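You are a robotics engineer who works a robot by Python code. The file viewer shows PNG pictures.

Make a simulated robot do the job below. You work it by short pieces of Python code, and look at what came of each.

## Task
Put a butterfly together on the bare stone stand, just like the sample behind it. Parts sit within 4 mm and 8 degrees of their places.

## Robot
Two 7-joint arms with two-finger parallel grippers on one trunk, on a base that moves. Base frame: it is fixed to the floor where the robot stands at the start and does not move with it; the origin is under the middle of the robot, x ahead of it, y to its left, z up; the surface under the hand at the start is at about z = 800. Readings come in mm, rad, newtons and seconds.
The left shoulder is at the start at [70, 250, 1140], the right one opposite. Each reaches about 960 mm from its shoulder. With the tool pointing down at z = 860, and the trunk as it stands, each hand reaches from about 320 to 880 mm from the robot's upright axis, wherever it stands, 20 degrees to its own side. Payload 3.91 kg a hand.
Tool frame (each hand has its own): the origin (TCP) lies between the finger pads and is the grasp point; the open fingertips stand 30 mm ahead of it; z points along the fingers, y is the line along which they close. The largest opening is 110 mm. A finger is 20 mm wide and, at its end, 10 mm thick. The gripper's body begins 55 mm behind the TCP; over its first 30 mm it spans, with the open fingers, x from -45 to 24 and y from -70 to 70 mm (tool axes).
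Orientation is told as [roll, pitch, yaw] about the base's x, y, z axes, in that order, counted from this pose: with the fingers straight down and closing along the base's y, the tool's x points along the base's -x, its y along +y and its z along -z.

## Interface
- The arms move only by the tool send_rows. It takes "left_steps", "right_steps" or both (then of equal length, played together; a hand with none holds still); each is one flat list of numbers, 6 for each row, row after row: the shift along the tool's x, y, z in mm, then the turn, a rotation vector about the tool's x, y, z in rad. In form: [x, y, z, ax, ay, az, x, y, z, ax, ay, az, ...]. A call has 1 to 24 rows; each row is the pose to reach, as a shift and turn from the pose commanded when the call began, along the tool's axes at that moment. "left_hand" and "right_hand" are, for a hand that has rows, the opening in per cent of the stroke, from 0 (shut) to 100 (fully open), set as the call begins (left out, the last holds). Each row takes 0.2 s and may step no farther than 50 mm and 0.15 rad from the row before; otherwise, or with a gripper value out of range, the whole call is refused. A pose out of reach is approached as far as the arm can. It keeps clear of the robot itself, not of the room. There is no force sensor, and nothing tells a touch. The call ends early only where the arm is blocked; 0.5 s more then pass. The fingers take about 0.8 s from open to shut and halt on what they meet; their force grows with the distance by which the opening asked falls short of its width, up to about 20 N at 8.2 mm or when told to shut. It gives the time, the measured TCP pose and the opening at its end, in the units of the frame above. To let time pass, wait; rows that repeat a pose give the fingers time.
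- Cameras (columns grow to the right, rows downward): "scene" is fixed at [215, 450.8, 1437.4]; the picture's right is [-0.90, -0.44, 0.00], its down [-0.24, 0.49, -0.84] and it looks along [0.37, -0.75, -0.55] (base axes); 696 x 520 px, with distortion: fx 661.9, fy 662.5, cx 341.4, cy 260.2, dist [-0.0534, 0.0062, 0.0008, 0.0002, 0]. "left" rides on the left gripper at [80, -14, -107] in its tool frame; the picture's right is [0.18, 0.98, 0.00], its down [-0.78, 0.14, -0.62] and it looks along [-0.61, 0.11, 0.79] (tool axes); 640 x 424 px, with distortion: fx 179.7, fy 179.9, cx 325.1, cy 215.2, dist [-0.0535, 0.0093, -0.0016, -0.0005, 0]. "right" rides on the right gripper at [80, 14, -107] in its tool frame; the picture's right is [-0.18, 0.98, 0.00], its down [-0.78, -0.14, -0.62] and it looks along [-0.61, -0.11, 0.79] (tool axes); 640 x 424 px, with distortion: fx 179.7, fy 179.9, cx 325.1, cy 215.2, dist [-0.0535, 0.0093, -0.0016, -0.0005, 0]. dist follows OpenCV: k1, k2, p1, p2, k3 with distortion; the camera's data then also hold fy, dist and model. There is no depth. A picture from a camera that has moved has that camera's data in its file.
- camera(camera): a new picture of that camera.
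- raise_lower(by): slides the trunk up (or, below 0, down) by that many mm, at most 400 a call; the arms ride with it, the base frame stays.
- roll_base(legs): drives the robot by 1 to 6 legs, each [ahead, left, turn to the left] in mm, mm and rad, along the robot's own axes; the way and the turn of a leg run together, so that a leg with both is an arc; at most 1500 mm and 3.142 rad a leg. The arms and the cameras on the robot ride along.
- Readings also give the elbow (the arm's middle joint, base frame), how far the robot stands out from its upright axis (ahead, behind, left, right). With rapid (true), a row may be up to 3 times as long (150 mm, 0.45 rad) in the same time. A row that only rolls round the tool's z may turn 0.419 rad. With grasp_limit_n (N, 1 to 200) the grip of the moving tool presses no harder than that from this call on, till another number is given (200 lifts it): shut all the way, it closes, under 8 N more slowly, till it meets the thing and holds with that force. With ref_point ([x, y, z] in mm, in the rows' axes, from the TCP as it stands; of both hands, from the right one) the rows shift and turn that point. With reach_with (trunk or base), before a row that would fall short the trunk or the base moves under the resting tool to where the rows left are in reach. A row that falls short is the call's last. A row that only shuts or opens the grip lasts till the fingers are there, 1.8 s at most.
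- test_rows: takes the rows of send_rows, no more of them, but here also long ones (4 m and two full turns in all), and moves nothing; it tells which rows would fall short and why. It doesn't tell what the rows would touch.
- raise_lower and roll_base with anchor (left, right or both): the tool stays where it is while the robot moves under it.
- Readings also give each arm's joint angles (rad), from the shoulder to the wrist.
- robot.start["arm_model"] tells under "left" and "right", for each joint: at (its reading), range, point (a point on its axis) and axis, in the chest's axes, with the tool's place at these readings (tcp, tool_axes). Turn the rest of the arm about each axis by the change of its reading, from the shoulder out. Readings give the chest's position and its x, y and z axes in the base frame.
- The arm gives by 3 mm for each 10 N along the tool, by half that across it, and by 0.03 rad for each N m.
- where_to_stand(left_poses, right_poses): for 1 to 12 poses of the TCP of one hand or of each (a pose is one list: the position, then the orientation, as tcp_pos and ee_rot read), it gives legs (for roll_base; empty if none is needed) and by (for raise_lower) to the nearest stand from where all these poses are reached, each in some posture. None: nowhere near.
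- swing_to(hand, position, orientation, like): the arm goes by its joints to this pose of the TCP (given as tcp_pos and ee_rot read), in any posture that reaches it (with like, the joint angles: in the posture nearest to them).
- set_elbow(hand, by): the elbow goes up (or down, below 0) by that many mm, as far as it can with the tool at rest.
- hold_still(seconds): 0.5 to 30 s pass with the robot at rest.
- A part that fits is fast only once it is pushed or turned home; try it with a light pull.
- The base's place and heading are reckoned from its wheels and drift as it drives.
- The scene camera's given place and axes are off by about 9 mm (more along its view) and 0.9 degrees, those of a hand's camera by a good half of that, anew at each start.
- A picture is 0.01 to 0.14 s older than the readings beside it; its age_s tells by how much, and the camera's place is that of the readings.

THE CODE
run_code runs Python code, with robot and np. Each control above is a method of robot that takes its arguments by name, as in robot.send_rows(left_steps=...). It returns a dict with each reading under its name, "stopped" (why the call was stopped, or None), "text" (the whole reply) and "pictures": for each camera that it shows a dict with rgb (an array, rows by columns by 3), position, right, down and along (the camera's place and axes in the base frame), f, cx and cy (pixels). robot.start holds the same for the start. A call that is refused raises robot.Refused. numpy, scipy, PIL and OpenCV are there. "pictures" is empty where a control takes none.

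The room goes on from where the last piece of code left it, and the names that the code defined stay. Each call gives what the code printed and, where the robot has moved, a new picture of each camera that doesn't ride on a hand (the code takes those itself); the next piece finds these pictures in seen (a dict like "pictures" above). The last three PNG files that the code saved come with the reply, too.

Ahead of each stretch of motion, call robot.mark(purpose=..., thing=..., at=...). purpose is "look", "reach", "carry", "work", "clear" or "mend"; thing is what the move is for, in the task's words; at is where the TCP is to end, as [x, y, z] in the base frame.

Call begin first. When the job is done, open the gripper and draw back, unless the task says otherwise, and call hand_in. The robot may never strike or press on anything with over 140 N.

Request:
begin()

```text
The code runs in /workdir/runs/start0.
clock: 0.0
left_tcp_pos: [635.9, 95.2, 1129.5]
left_ee_rot: [0.002, 0.001, 0.001]
left_gripper_width: 109.9
left_joint angles: [1.613, 0.372, -1.143, 1.424, 1.541, -2.012, 1.056]
left_elbow: [447.7, 379.7, 1163.8]
right_tcp_pos: [436.8, -377.4, 1059.2]
right_ee_rot: [0.0, 0.002, 0.0]
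right_gripper_width: 110.0
right_joint angles: [1.127, 1.234, -0.716, 2.157, -1.449, 2.009, -2.255]
right_elbow: [204.8, -623.1, 1095.1]
trunk travel left (down, up): [-575.0, 365.0]
robot x, y, heading: [0.2, -0.3, -0.001]
stands out: [691.0, 290.0, 461.0, 708.0]
chest position: [4.9, -0.9, 1139.8]
chest axes: [[1.0, 0.0, -0.0038], [0.0, 1.0, 0.0012], [0.0038, -0.0012, 1.0]]
at 0 s; pictures: scene
```

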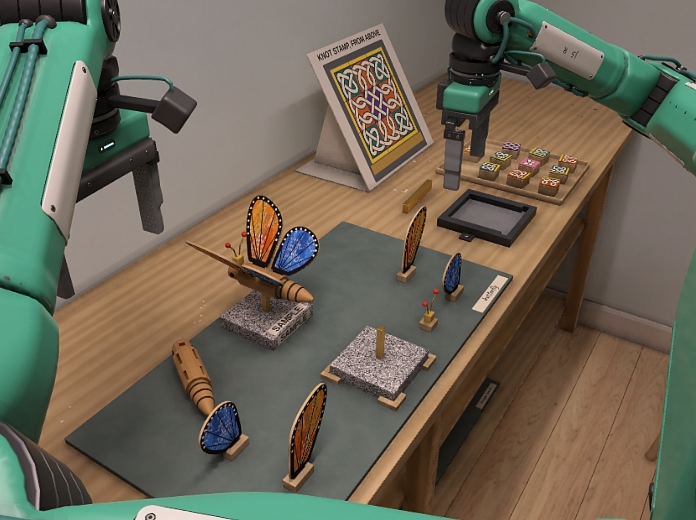

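```python
import cv2, json
from PIL import Image
print(robot.start.keys())
print(robot.start['arm_model'])
P={}
def save(name,p,scale=1,crop=None):
    im=p['rgb'] if isinstance(p,dict) else p
    if crop: im=im[crop[1]:crop[3],crop[0]:crop[2]]
    im=cv2.resize(im,None,fx=scale,fy=scale,interpolation=cv2.INTER_CUBIC)
    Image.fromarray(im).save(name)
for c in ['scene','left','right']:
    r=robot.camera(camera=c)
    P[c+'0']=r['pictures'][c]
    print({k:v for k,v in P[c+'0'].items() if k!='rgb'})
save('s.png',P['scene0'],3,(150,170,530,510))
save('l.png',P['left0'],2)
save('r.png',P['right0'],2)
```

```text
dict_keys(['stopped', 'text', 'clock', 'left_tcp_pos', 'left_ee_rot', 'left_gripper_width', 'left_joint angles', 'left_elbow', 'right_tcp_pos', 'right_ee_rot', 'right_gripper_width', 'right_joint angles', 'right_elbow', 'trunk travel left (down, up)', 'robot x, y, heading', 'stands out', 'chest position', 'chest axes', 'pictures', 'arm_model'])
{'left': {'at': [1.61251, 0.37106, -1.14406, 1.42436, 1.54147, -2.01236, 1.05575], 'range': [[-1.15192, 2.96706], [-0.40143, 2.56563], [-2.56563, 2.56563], [0.03491, 2.51327], [-2.86234, 2.86234], [-2.00713, 2.00713], [-3.00197, 3.00197]], 'point': [[65.7, 175.7, 0.4], [65.7, 251.3, 0.3], [177.4, 294.8, 5.3], [444.3, 379.4, 25.7], [514.3, 296.0, 76.3], [625.9, 98.3, 184.7], [626.2, 98.2, 129.7]], 'axis': [[0.0, -1.0, 0.0012], [-0.0455, 0.0012, 0.999], [-0.931, -0.3626, -0.042], [0.1913, -0.3868, -0.9021], [-0.4434, 0.7859, -0.431], [-0.8697, -0.4936, -0.0053], [-0.0066, 0.001, 1.0]], 'slides': [False, False, False, False, False, False, False], 'tcp': [627.1, 98.1, -5.3], 'tool_axes': [[-1.0, -0.0011, -0.0066], [-0.0011, 1.0, -0.001], [0.0066, -0.001, -1.0]]}, 'right': {'at': [1.12713, 1.23447, -0.71489, 2.15688, -1.44915,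 2.00852, -2.25444], 'range': [[-1.15192, 2.96706], [-0.40143, 2.56563], [-2.56563, 2.56563], [0.03491, 2.51327], [-2.86234, 2.86234], [-2.00713, 2.00713], [-3.00197, 3.00197]], 'point': [[65.7, -173.1, 0.8], [65.7, -248.7, 0.9], [101.5, -362.0, -15.9], [202.7, -622.0, -46.5], [284.9, -552.1, 6.3], [428.1, -375.3, 113.6], [428.4, -375.4, 58.6]], 'axis': [[0.0, -1.0, 0.0012], [-0.4258, -0.0011, -0.9048], [0.2985, -0.9442, -0.1394], [-0.3658, -0.2481, 0.897], [0.5692, 0.7029, 0.4266], [-0.7753, 0.6316, -0.0061], [0.0066, -0.0016, -1.0]], 'slides': [False, False, False, False, False, False, False], 'tcp': [429.3, -375.6, -76.3], 'tool_axes': [[-1.0, 0.0, -0.0066], [0.0, 1.0, -0.0016], [0.0066, -0.0016, -1.0]]}}
{'position': array([ 215. ,  450.8, 1437.4]), 'right': array([-0.8988, -0.4383,  0.    ]), 'down': array([-0.2404,  0.493 , -0.8361]), 'along': array([ 0.3665, -0.7515, -0.5485]), 'f': 661.9, 'cx': 341.4, 'cy': 260.2, 'fy': 662.5, 'dist': array([-0.0534,  0.0062,  0.0008,  0.0002,  0.    ]), 'model': 'radial', 'age_s': 0.03}
{'position': array([ 554.5,   82.2, 1235.8]), 'right': array([-0.179 ,  0.9839,  0.0019]), 'down': array([0.776 , 0.14  , 0.6149]), 'along': array([ 0.6048,  0.1116, -0.7885]), 'f': 179.7, 'cx': 325.1, 'cy': 215.2, 'fy': 179.9, 'dist': array([-0.0535,  0.0093, -0.0016, -0.0005,  0.    ]), 'model': 'radial', 'age_s': 0.021}
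{'position': array([ 358.3, -364. , 1166.8]), 'right': array([ 1.773e-01,  9.842e-01, -1.000e-04]), 'down': array([ 0.7765, -0.1398,  0.6145]), 'along': array([ 0.6047, -0.1091, -0.789 ]), 'f': 179.7, 'cx': 325.1, 'cy': 215.2, 'fy': 179.9, 'dist': array([-0.0535,  0.0093, -0.0016, -0.0005,  0.    ]), 'model': 'radial', 'age_s': 0.039}
at 0 s; pictures: s.png, l.png, r.png
```

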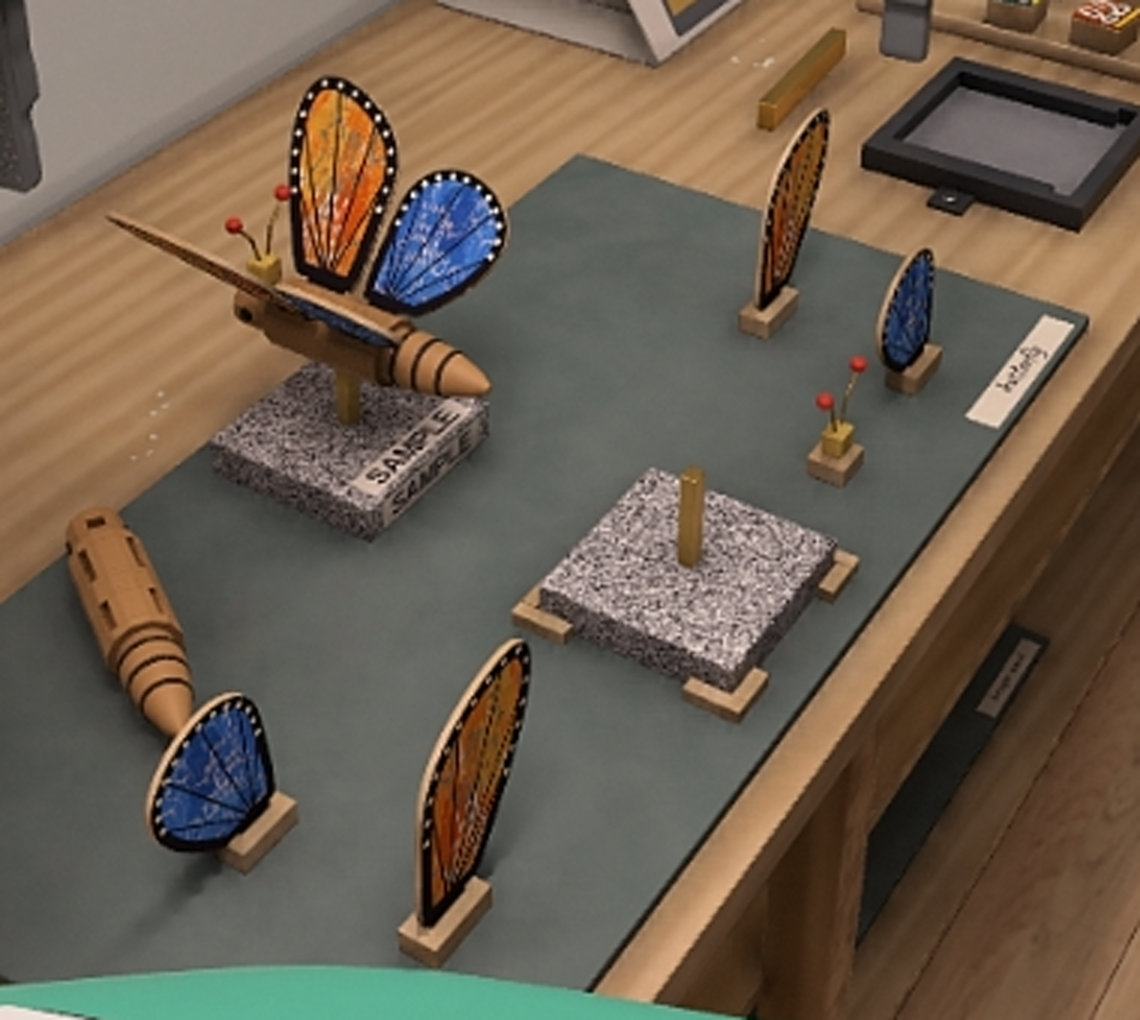

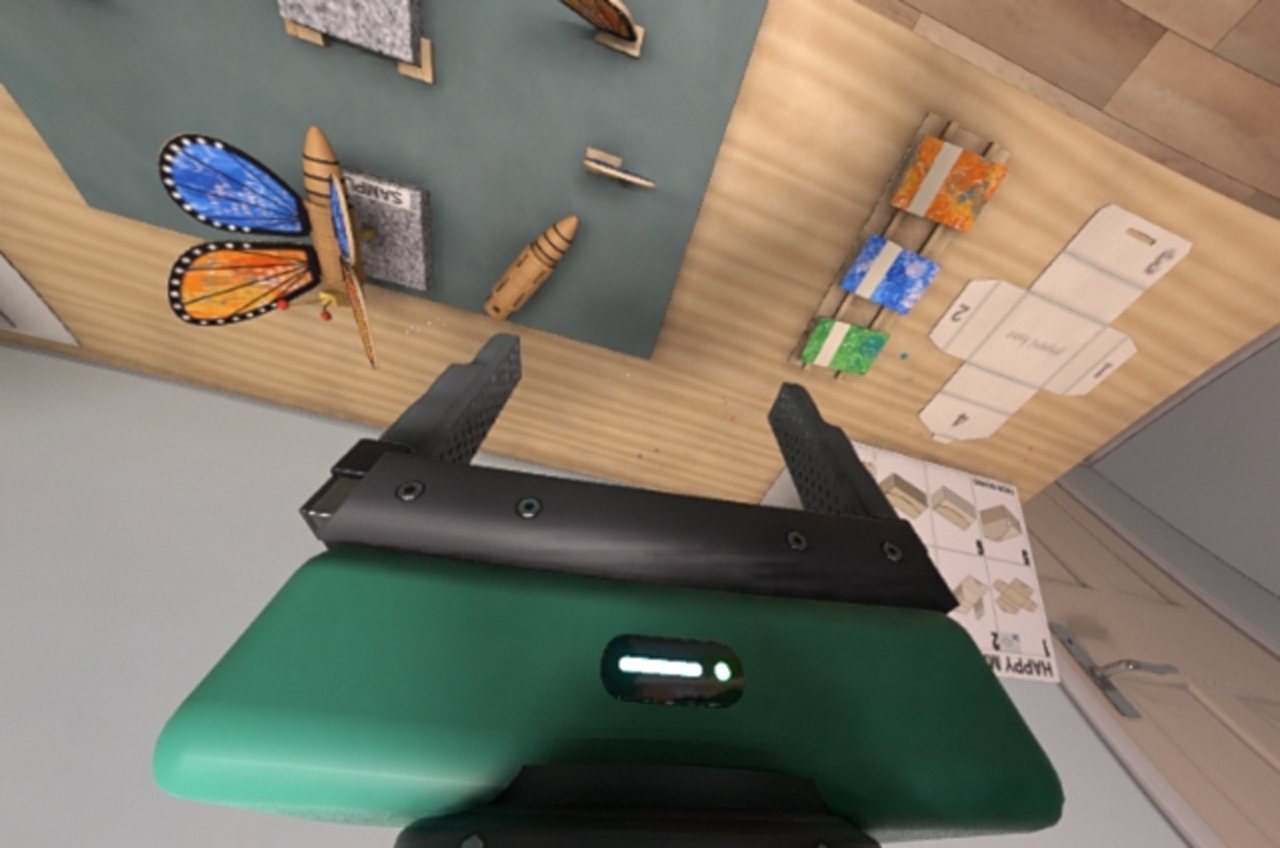

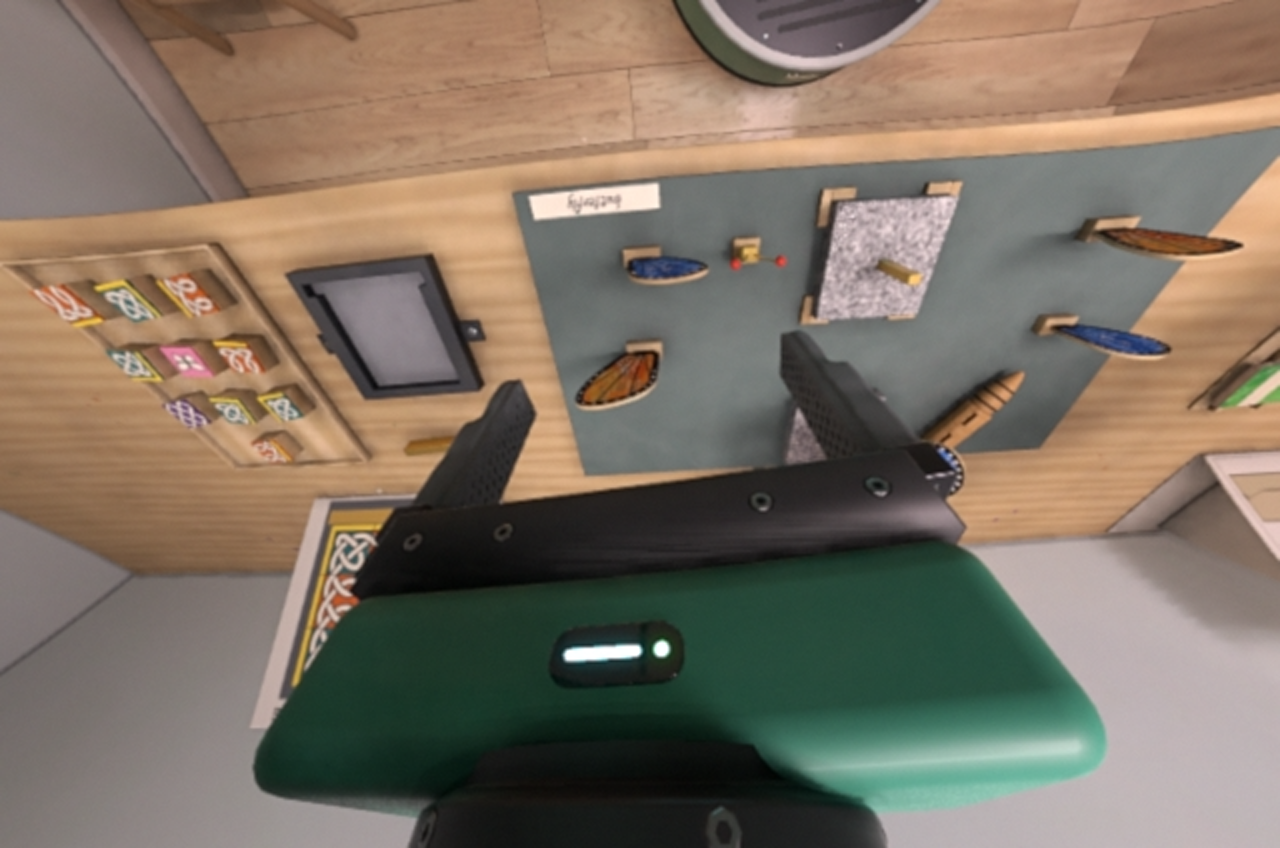

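```python
from scipy.spatial.transform import Rotation as Rot
from scipy.optimize import least_squares
np.set_printoptions(precision=3,suppress=True,linewidth=150)
def Kof(p): return np.array([[p['f'],0,p['cx']],[0,p['fy'],p['cy']],[0,0,1.]])
def Rc(p):
    M=np.array([p['right'],p['down'],p['along']],float).T
    u,s,vt=np.linalg.svd(M); return u@vt
def ray(p,uv):
    n=cv2.undistortPointsIter(np.array([[uv]],float),Kof(p),np.array(p['dist']),None,None,(cv2.TERM_CRITERIA_COUNT|cv2.TERM_CRITERIA_EPS,100,1e-9))[0,0]
    d=Rc(p)@np.array([n[0],n[1],1]); return np.array(p['position'],float),d/np.linalg.norm(d)
def onz(p,uv,z):
    o,d=ray(p,uv); return o+d*(z-o[2])/d[2]
def proj(p,X):
    X=np.atleast_2d(np.array(X,float)); Xc=(X-p['position'])@Rc(p)
    uv,_=cv2.projectPoints(Xc,np.zeros(3),np.zeros(3),Kof(p),np.array(p['dist'])); return uv[:,0]
def tri(obs):
    A=np.zeros((3,3));b=np.zeros(3);R=[]
    for p,uv in obs:
        o,d=ray(p,uv);M=np.eye(3)-np.outer(d,d);A+=M;b+=M@o;R.append((o,M))
    X=np.linalg.solve(A,b); return X,[round(float(np.linalg.norm(M@(X-o))),1) for o,M in R]
def zoom(name,p,crop,s,pts=None,step=10,lines=None,gamma=1.0,grid=True):
    im=p['rgb'] if isinstance(p,dict) else p
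    x0,y0,x1,y1=crop
    im=im[y0:y1,x0:x1]
    if gamma!=1: im=(255*(im/255.)**gamma).astype(np.uint8)
    im=cv2.resize(im,None,fx=s,fy=s,interpolation=cv2.INTER_CUBIC).copy()
    f=lambda u,v:(int(round((u-x0+.5)*s-.5)),int(round((v-y0+.5)*s-.5)))
    if grid:
      for u in range(-(-x0//step)*step,x1,step):
        a=f(u,y0)[0]; cv2.line(im,(a,0),(a,8),(255,255,0),1); cv2.putText(im,str(u),(a-12,20),0,0.4,(255,255,0),1)
      for v in range(-(-y0//step)*step,y1,step):
        a=f(x0,v)[1]; cv2.line(im,(0,a),(8,a),(255,255,0),1); cv2.putText(im,str(v),(10,a+4),0,0.4,(255,255,0),1)
      for u in range(-(-x0//step)*step,x1,step):
        for v in range(-(-y0//step)*step,y1,step):
            cv2.circle(im,f(u,v),1,(0,255,255),-1)
    if pts is not None:
        for q in pts: cv2.drawMarker(im,f(*q),(255,0,255),cv2.MARKER_CROSS,9,1)
    if lines is not None:
        for L in lines:
            cv2.polylines(im,[np.array([f(*q) for q in L],np.int32)],False,(0,255,0),1,cv2.LINE_AA)
    Image.fromarray(im).save(name)
zoom('a.png',P['scene0'],(175,185,335,355),7)
zoom('b.png',P['scene0'],(160,330,340,500),7)
zoom('c.png',P['scene0'],(310,195,480,415),6)
```

```text
at 0 s; pictures: a.png, b.png, c.png
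```

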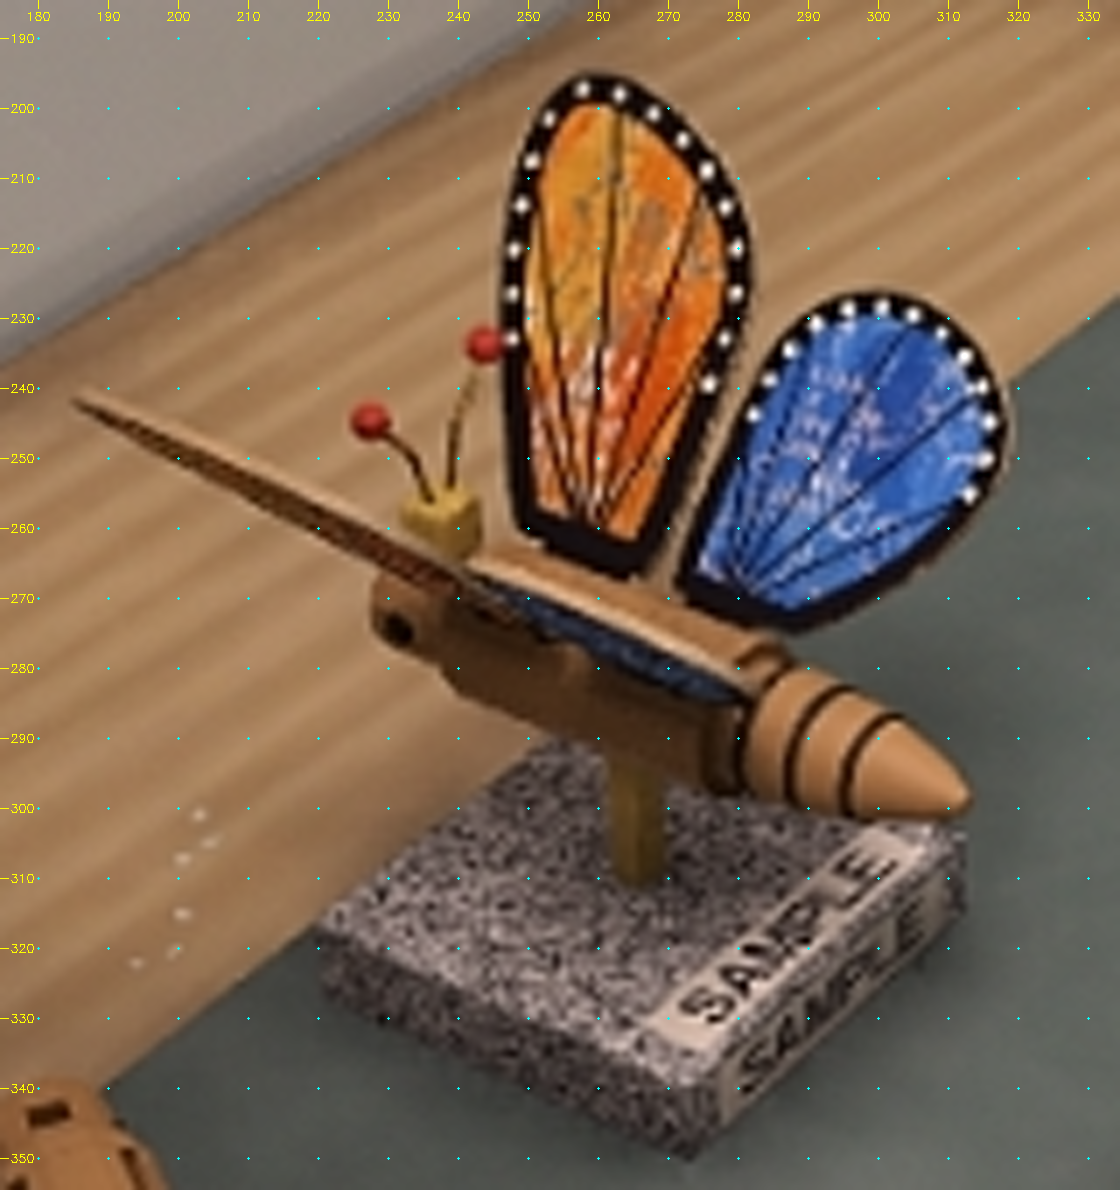

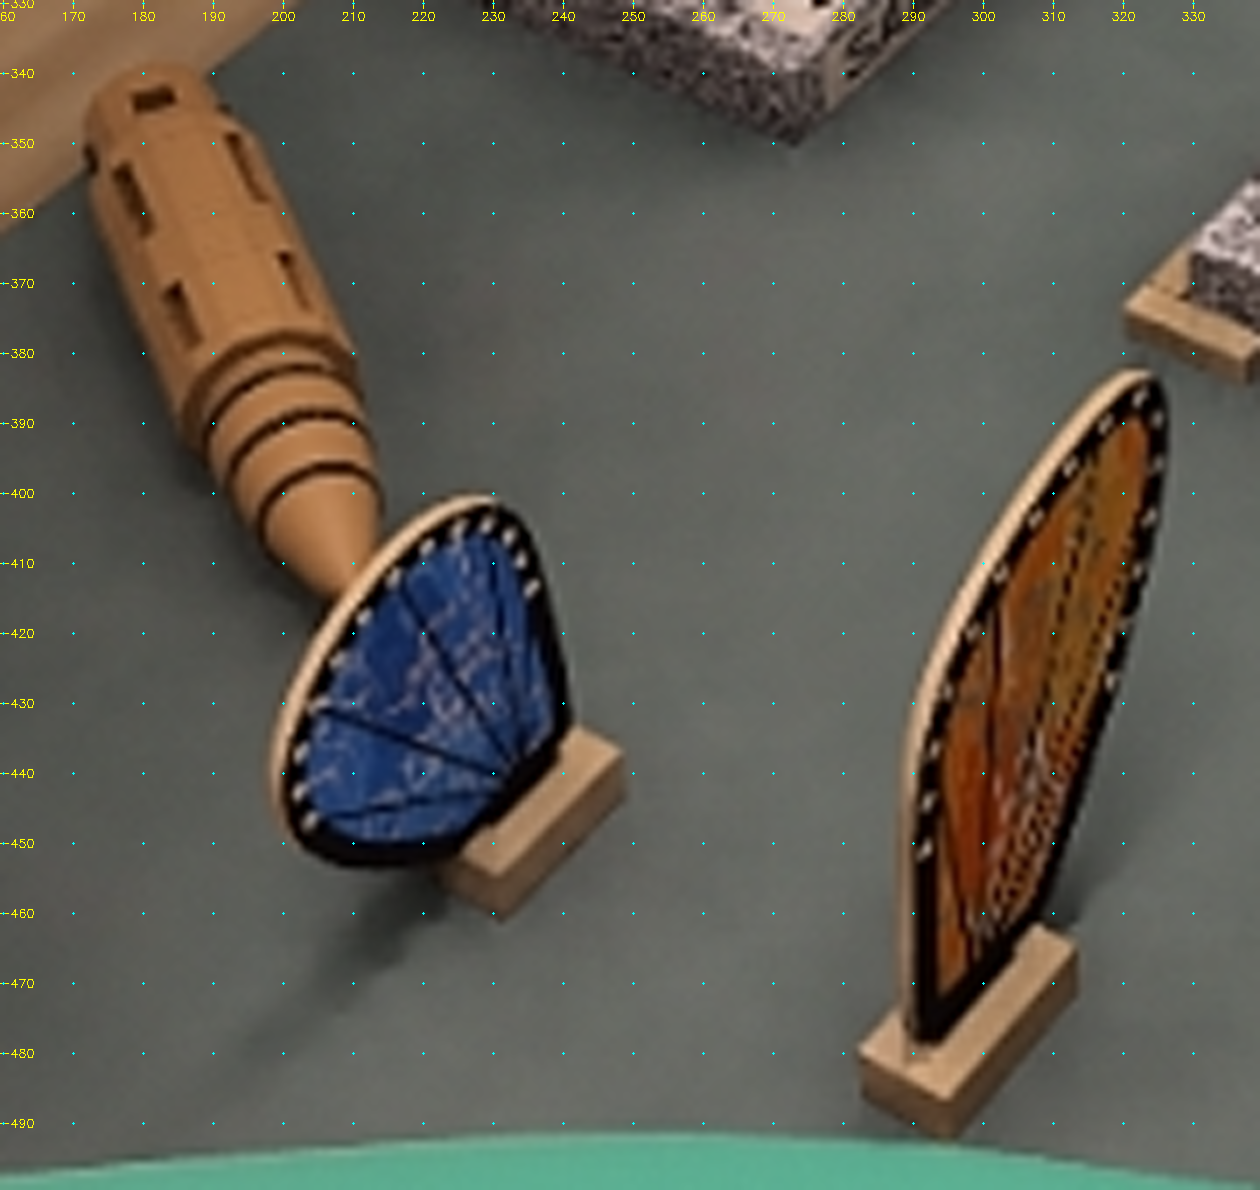

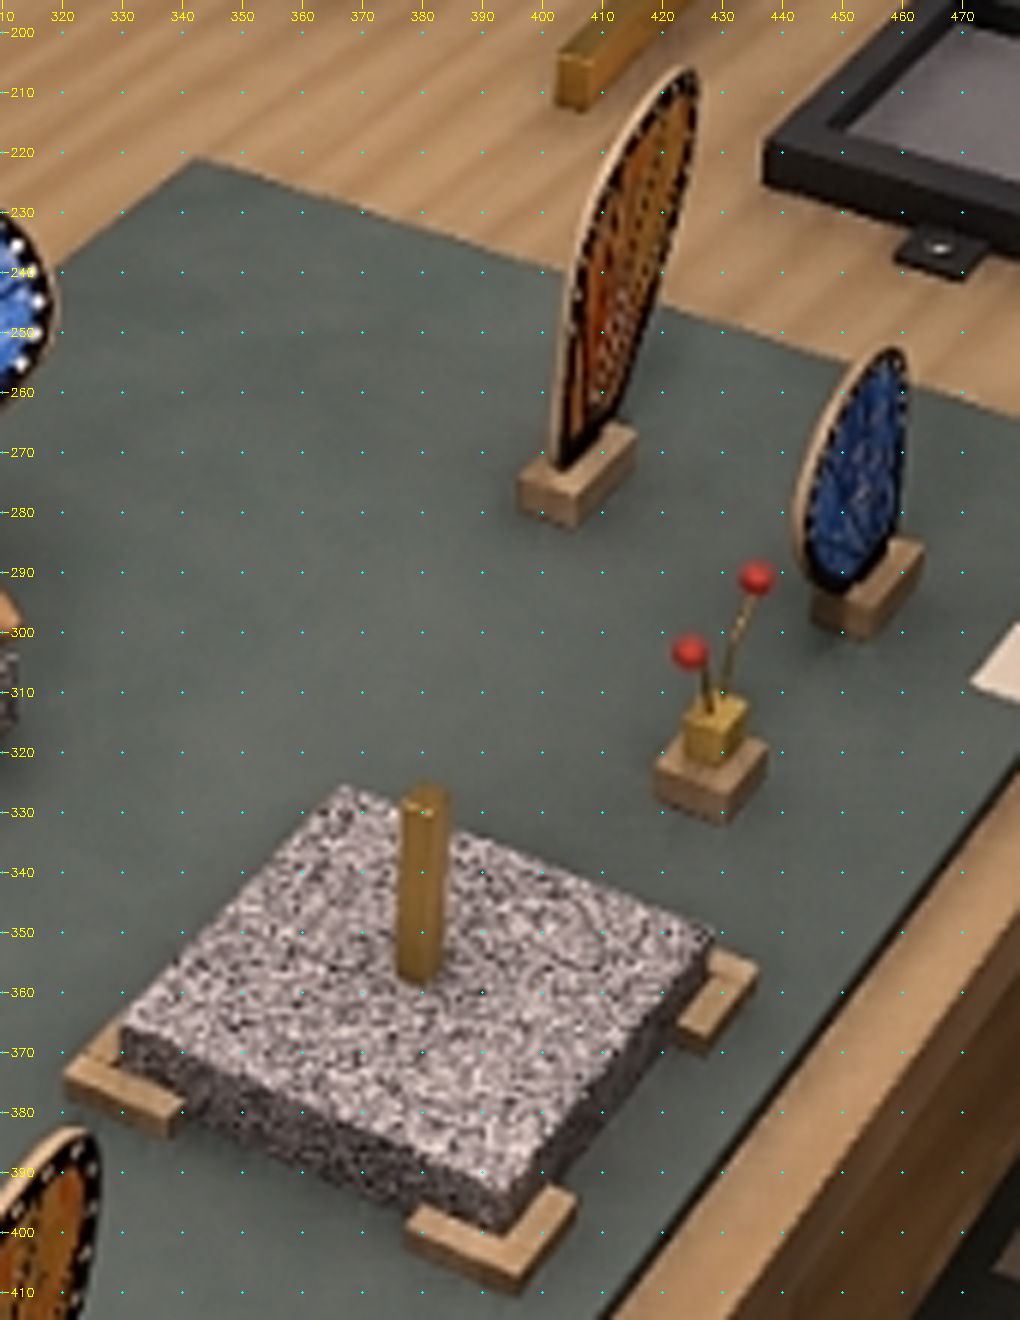

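```python
zoom('a.png',P['left0'],(70,0,230,190),7)
zoom('b.png',P['left0'],(190,0,340,190),7)
zoom('c.png',P['right0'],(250,80,490,245),6)
```

```text
at 0 s; pictures: a.png, b.png, c.png
```

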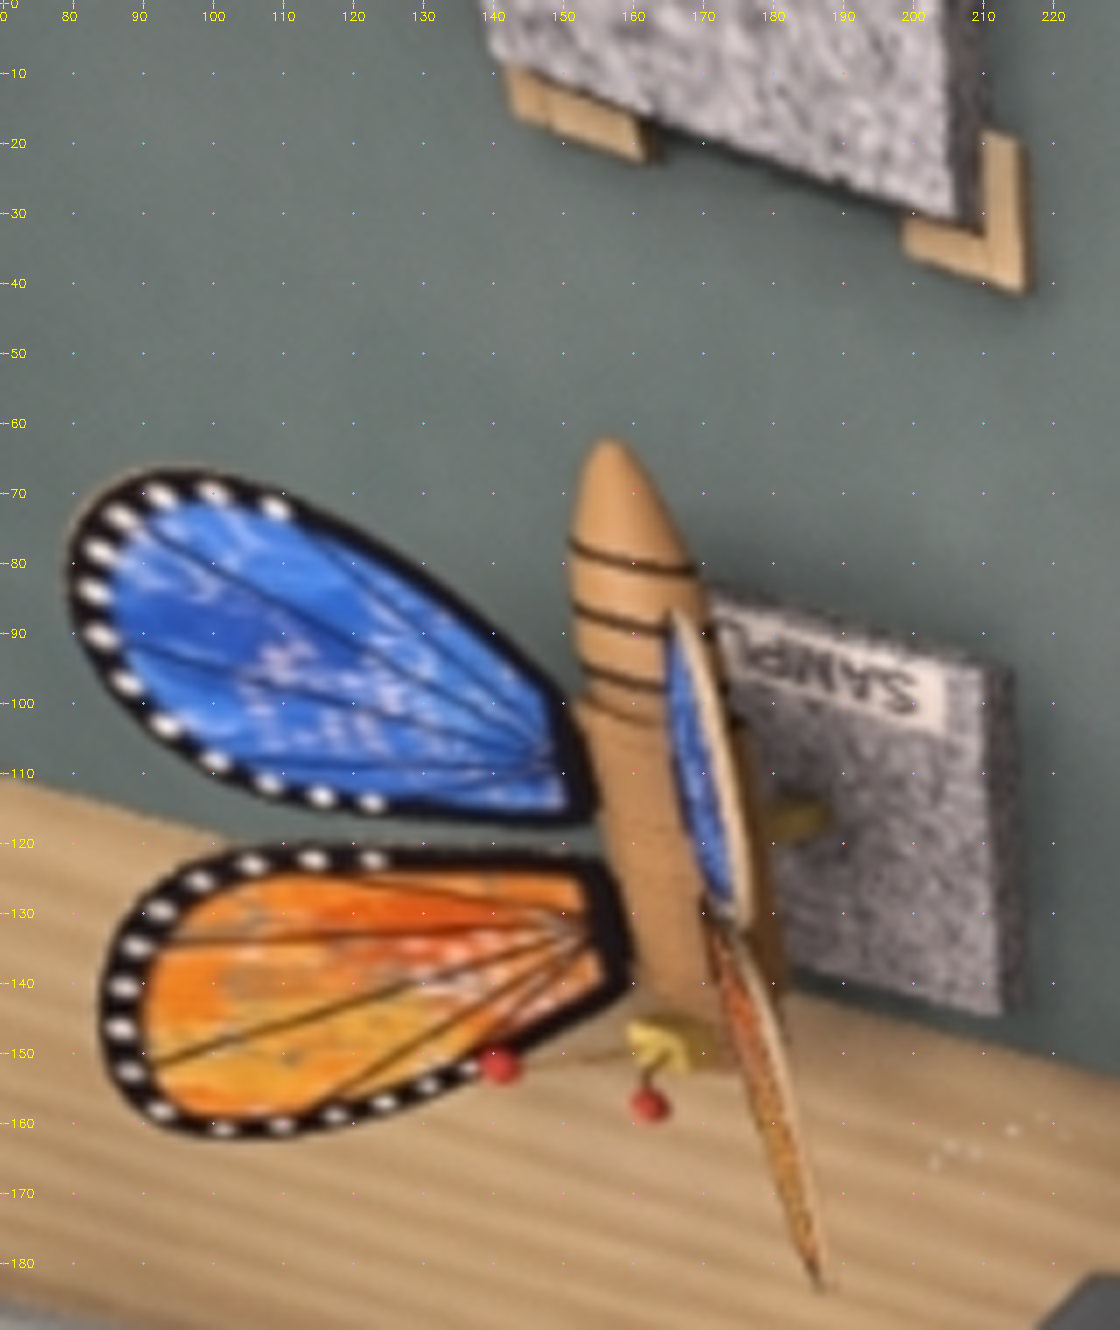

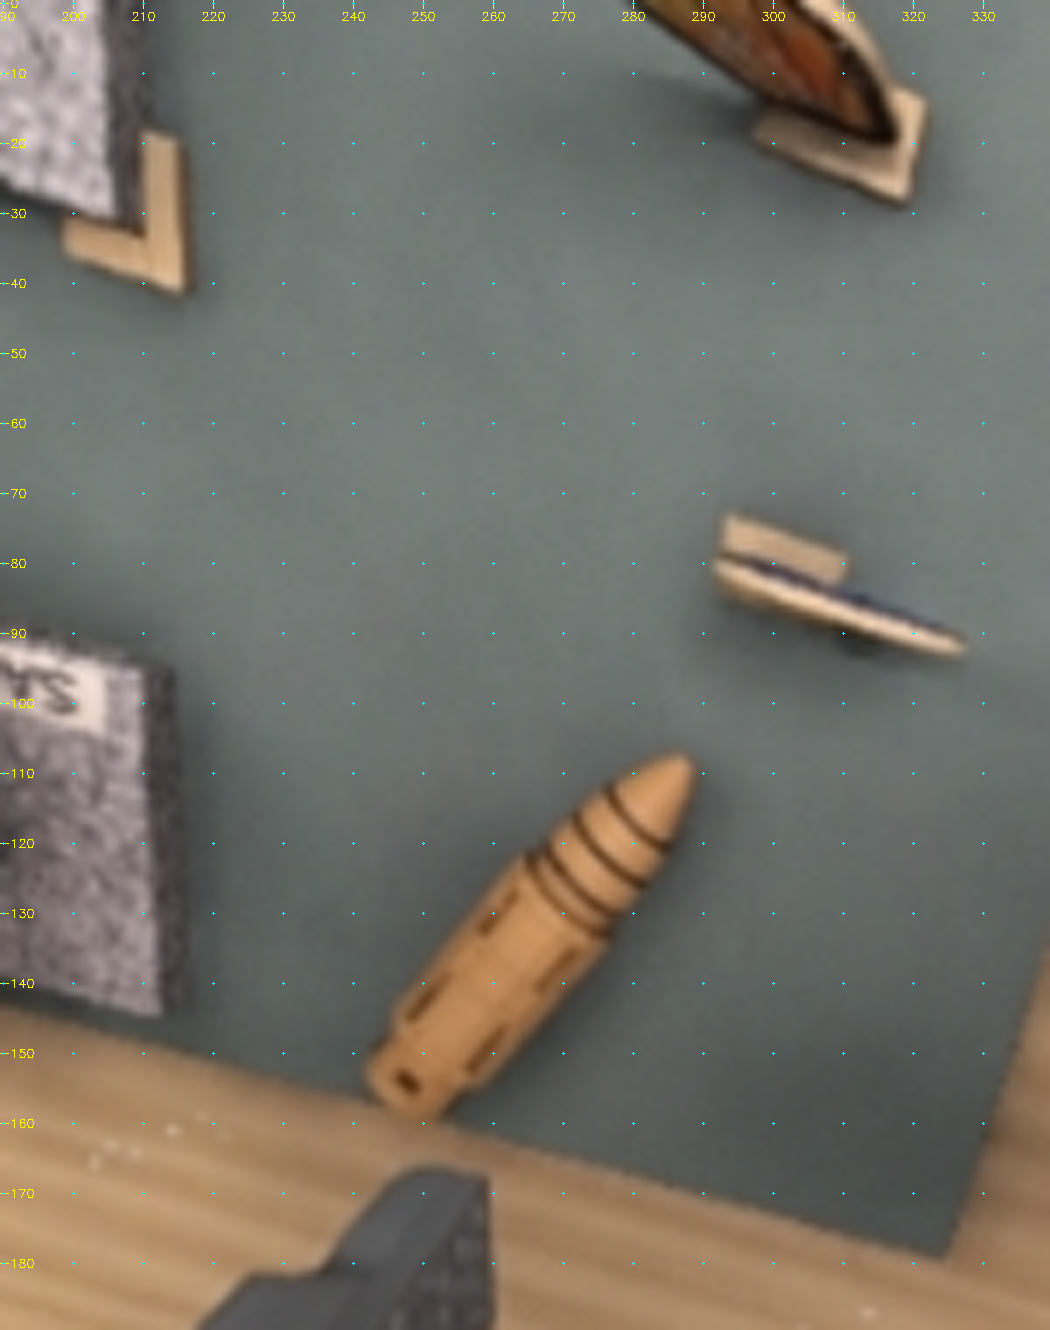

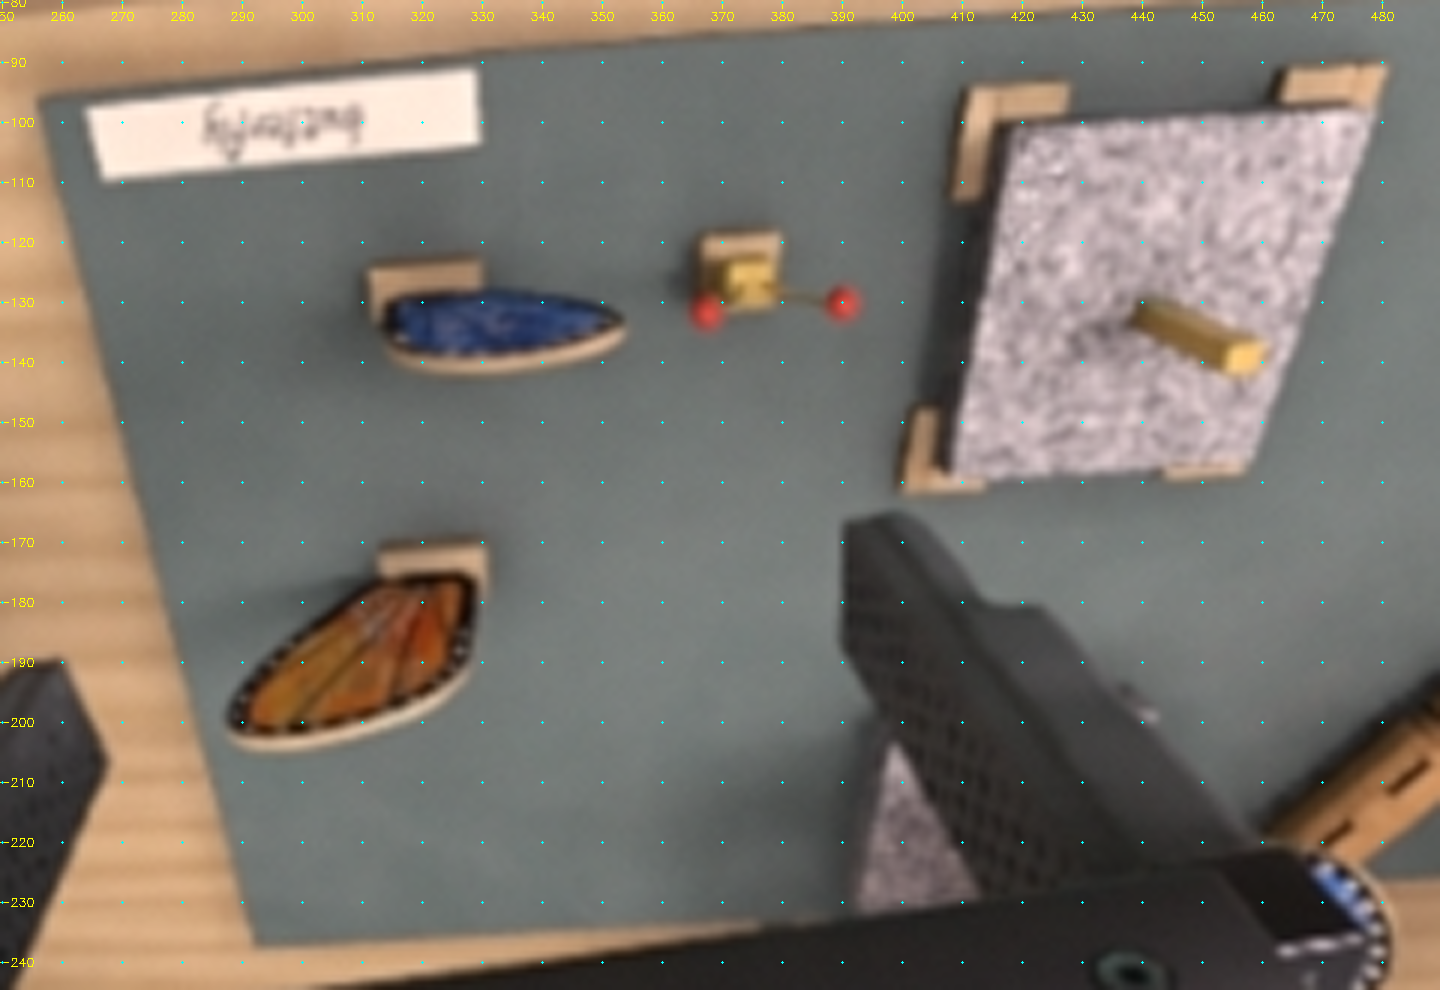

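```python
zoom('a.png',P['right0'],(450,55,640,245),7)
```

```text
at 0 s; pictures: a.png
```

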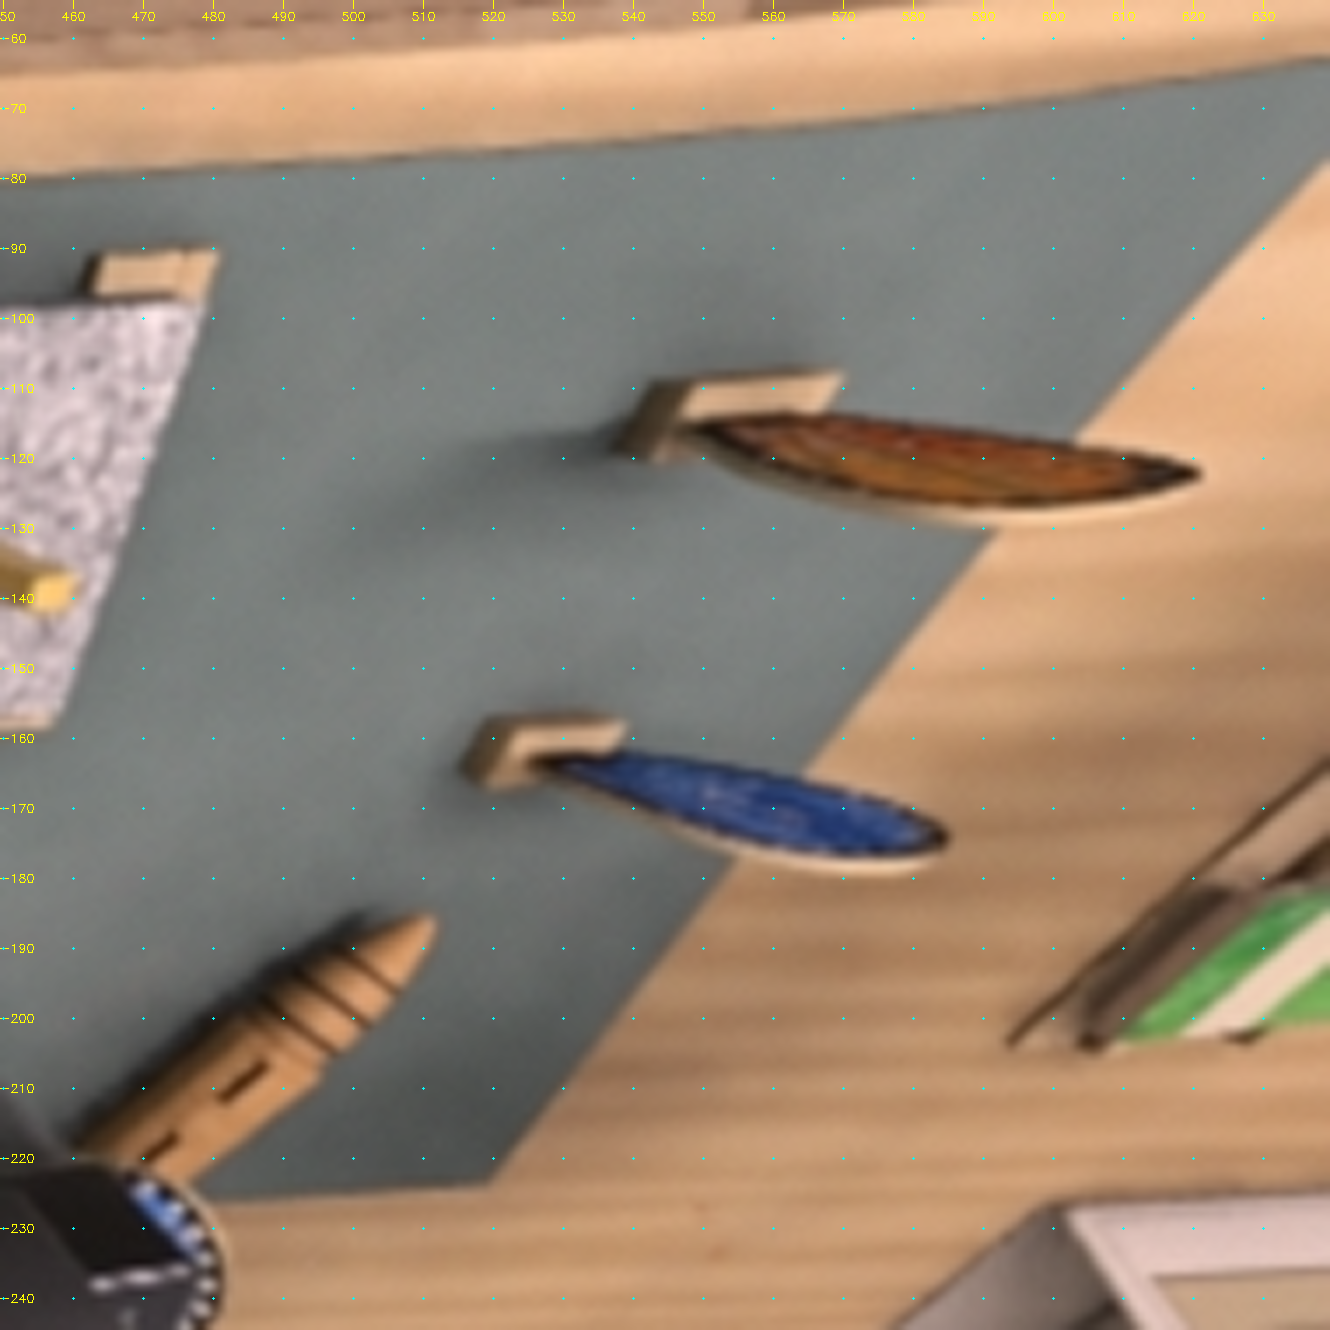

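```python
S,L,R='scene0','left0','right0'
OBS={
'matFR':{S:(342.7,220.8),R:(292,237.3)},
'matNR':{S:(513,275.5),R:(256,96)},
'matFL':{S:(65,439),R:(519.5,223.7),L:(324.5,179.3)},
'stFL':{S:(330,365.5),L:(205.5,30.5),R:(458,157)},
'stFR':{S:(367,325.5),L:(139.5,7),R:(408,159.5)},
'stNR':{S:(429,350),R:(417.5,100.5)},
'stNL':{S:(394.5,392.5),R:(478,97.5)},
'post':{S:(380.3,328),R:(456.8,139.2)},
'ballL':{S:(424.5,303.3),R:(390.2,130.2)},
'ballR':{S:(435.7,291),R:(367.7,132)},
'sballL':{S:(227.3,244.8),L:(162.3,157.5)},
'sballR':{S:(243.7,233.8),L:(141,152)},
'stail':{S:(313,298.5),L:(156.5,62.3)},
'btail':{L:(288,107.7),R:(511.5,185.7)},
'bhole':{S:(181.5,343.6),L:(247.6,154)},
'sstNL':{S:(273,339.5),L:(210,95)},
'sstFL':{S:(219.5,317),L:(212,144.3)},
'hLB_NR':{S:(248.7,437.5),L:(293.2,73),R:(522.5,157.8)},
'hLB_NL':{S:(231,454.7),L:(310.8,78.7),R:(539,157.3)},
'hLO_NL':{S:(294.7,486.5),L:(322,13.5),R:(570,107.6)},
'hLO_FL':{S:(282.3,479.5),L:(319,28.3)},
'hLO_NR':{S:(313.5,465),R:(549,109)},
'hRO_NL':{S:(405,276.5),R:(331,170.5)},
'hRO_NR':{S:(416,266.5),R:(312.5,171.8)},
'hRB_NL':{S:(453.5,296),R:(330,123.2)},
'hRB_NR':{S:(463.5,285.5),R:(311,124.5)},
'hA_NL':{S:(430,326.5),R:(380,118.3)},
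'hA_NR':{S:(437.7,318.7),R:(366.7,119)},
}
od_s=[(275.8,239.5),(278,233),(279.6,226.4),(279.7,220),(278.2,214),(275.5,208.8),(272,204.4),(267.8,200.7),(263,198),(257.8,197.3),(253,201.5),(250.5,207.5),(249,213.7),(248,220.1),(247.7,226.5),(247.6,233)]
od_l=[(122.7,122.3),(114.3,122.3),(105.6,123),(98.2,125.5),(92.5,129.6),(89,134.7),(87.2,140.5),(86.7,146.4),(88.2,152.7),(92.6,158.3),(101.5,160.8),(109.8,160.3),(117.4,158.9),(124.5,157),(130.8,154.6),(136.5,152)]
bd_s=[(282.2,243.7),(284.4,238.9),(287.2,234.5),(291,230.8),(295.7,228.6),(300.4,228.2),(305,229.4),(309,232),(312.3,235.4),(314.7,239.7),(315.9,244.8),(315.5,250),(313,255.2)]
bd_l=[(122.7,114),(115.4,113.3),(107.8,111.4),(100.2,108.2),(93.2,103.2),(87.7,97),(84,90.4),(82.9,84),(83.7,78.2),(86.8,73.4),(92.5,70.5),(100,69.9),(108.8,72.2)]
for i,(a,b) in enumerate(zip(od_s,od_l)): OBS['od%d'%i]={S:a,L:b}
for i,(a,b) in enumerate(zip(bd_s,bd_l)): OBS['bd%d'%i]={S:a,L:b}
for k,o in OBS.items():
    print(k,*tri([(P[c],uv) for c,uv in o.items()]))
```

```text
matFR [ 682.059 -513.253  821.833] [0.6, 0.6]
matNR [ 357.034 -481.326  817.134] [3.3, 3.3]
matFL [758.447 112.261 815.837] [5.8, 4.9, 7.5]
stFL [ 520.506 -130.087  832.301] [7.6, 8.1, 1.4]
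stFR [ 510.036 -228.038  832.067] [8.1, 8.5, 0.9]
stNR [ 410.288 -223.805  836.116] [0.3, 0.3]
stNL [ 421.227 -126.625  836.685] [0.3, 0.3]
post [ 464.8   -179.038  887.652] [0.7, 0.7]
ballL [ 438.867 -276.554  871.268] [0.5, 0.5]
ballR [ 434.92  -311.291  871.767] [1.1, 1.1]
sballL [ 695.492 -165.757  957.579] [6.3, 6.3]
sballR [ 694.162 -203.768  953.533] [7.0, 7.0]
stail [ 571.573 -178.42   895.672] [7.8, 7.8]
btail [614.966  18.193 822.487] [0.1, 0.1]
bhole [704.524 -56.881 864.573] [5.1, 5.1]
sstNL [ 608.715 -127.639  849.901] [7.8, 7.8]
sstFL [ 700.432 -135.921  853.518] [5.9, 5.9]
hLB_NR [553.311  16.545 822.693] [7.2, 7.9, 4.6]
hLB_NL [556.475  49.526 825.269] [7.1, 8.1, 4.7]
hLO_NL [468.048  55.309 824.889] [7.0, 8.1, 4.4]
hLO_FL [486.017  57.207 836.146] [6.2, 6.2]
hLO_NR [462.112  12.957 826.644] [2.1, 2.1]
hRO_NL [ 506.028 -378.805  833.297] [0.0, 0.0]
hRO_NR [ 501.734 -415.498  832.308] [0.8, 0.8]
hRB_NL [ 421.157 -366.926  829.938] [0.5, 0.5]
hRB_NR [ 416.232 -399.424  830.959] [1.4, 1.4]
hA_NL [ 428.68  -281.697  828.709] [0.0, 0.0]
hA_NR [ 425.354 -304.263  828.563] [0.7, 0.7]
od0 [ 655.821 -227.194  940.233] [7.4, 7.4]
od1 [ 655.845 -234.224  946.875] [7.5, 7.5]
od2 [ 657.141 -241.929  953.141] [7.5, 7.5]
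od3 [ 661.054 -249.66   958.487] [7.6, 7.6]
od4 [ 667.067 -256.36   963.363] [7.6, 7.6]
od5 [ 674.27  -261.378  967.57 ] [7.7, 7.7]
od6 [ 682.82  -266.131  970.41 ] [7.7, 7.7]
od7 [ 691.317 -268.817  973.312] [7.6, 7.6]
od8 [ 701.105 -271.367  974.351] [7.6, 7.6]
od9 [ 709.87  -270.485  973.965] [7.7, 7.7]
od10 [ 713.545 -262.131  970.506] [7.6, 7.6]
od11 [ 712.819 -253.151  965.468] [7.5, 7.5]
od12 [ 710.692 -244.595  960.185] [7.5, 7.5]
od13 [ 707.875 -236.406  954.639] [7.5, 7.5]
od14 [ 704.537 -229.36   948.687] [7.4, 7.4]
od15 [ 701.324 -223.368  942.139] [7.2, 7.2]
bd0 [ 643.774 -224.021  937.928] [7.7, 7.7]
bd1 [ 643.525 -230.751  942.172] [7.5, 7.5]
bd2 [ 641.385 -235.975  947.094] [7.4, 7.4]
bd3 [ 637.602 -240.765  951.333] [7.6, 7.6]
bd4 [ 631.696 -244.206  954.351] [7.7, 7.7]
bd5 [ 624.451 -245.27   956.197] [7.7, 7.7]
bd6 [ 617.082 -245.59   955.955] [7.7, 7.7]
bd7 [ 609.8   -243.964  954.46 ] [7.6, 7.6]
bd8 [ 603.066 -241.086  952.254] [7.6, 7.6]
bd9 [ 597.163 -236.903  949.155] [7.6, 7.6]
bd10 [ 592.986 -232.119  944.657] [7.6, 7.6]
bd11 [ 590.981 -226.528  939.9  ] [7.7, 7.7]
bd12 [ 592.218 -221.033  934.416] [7.6, 7.6]
at 0 s; pictures: none, as the robot has not moved
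```

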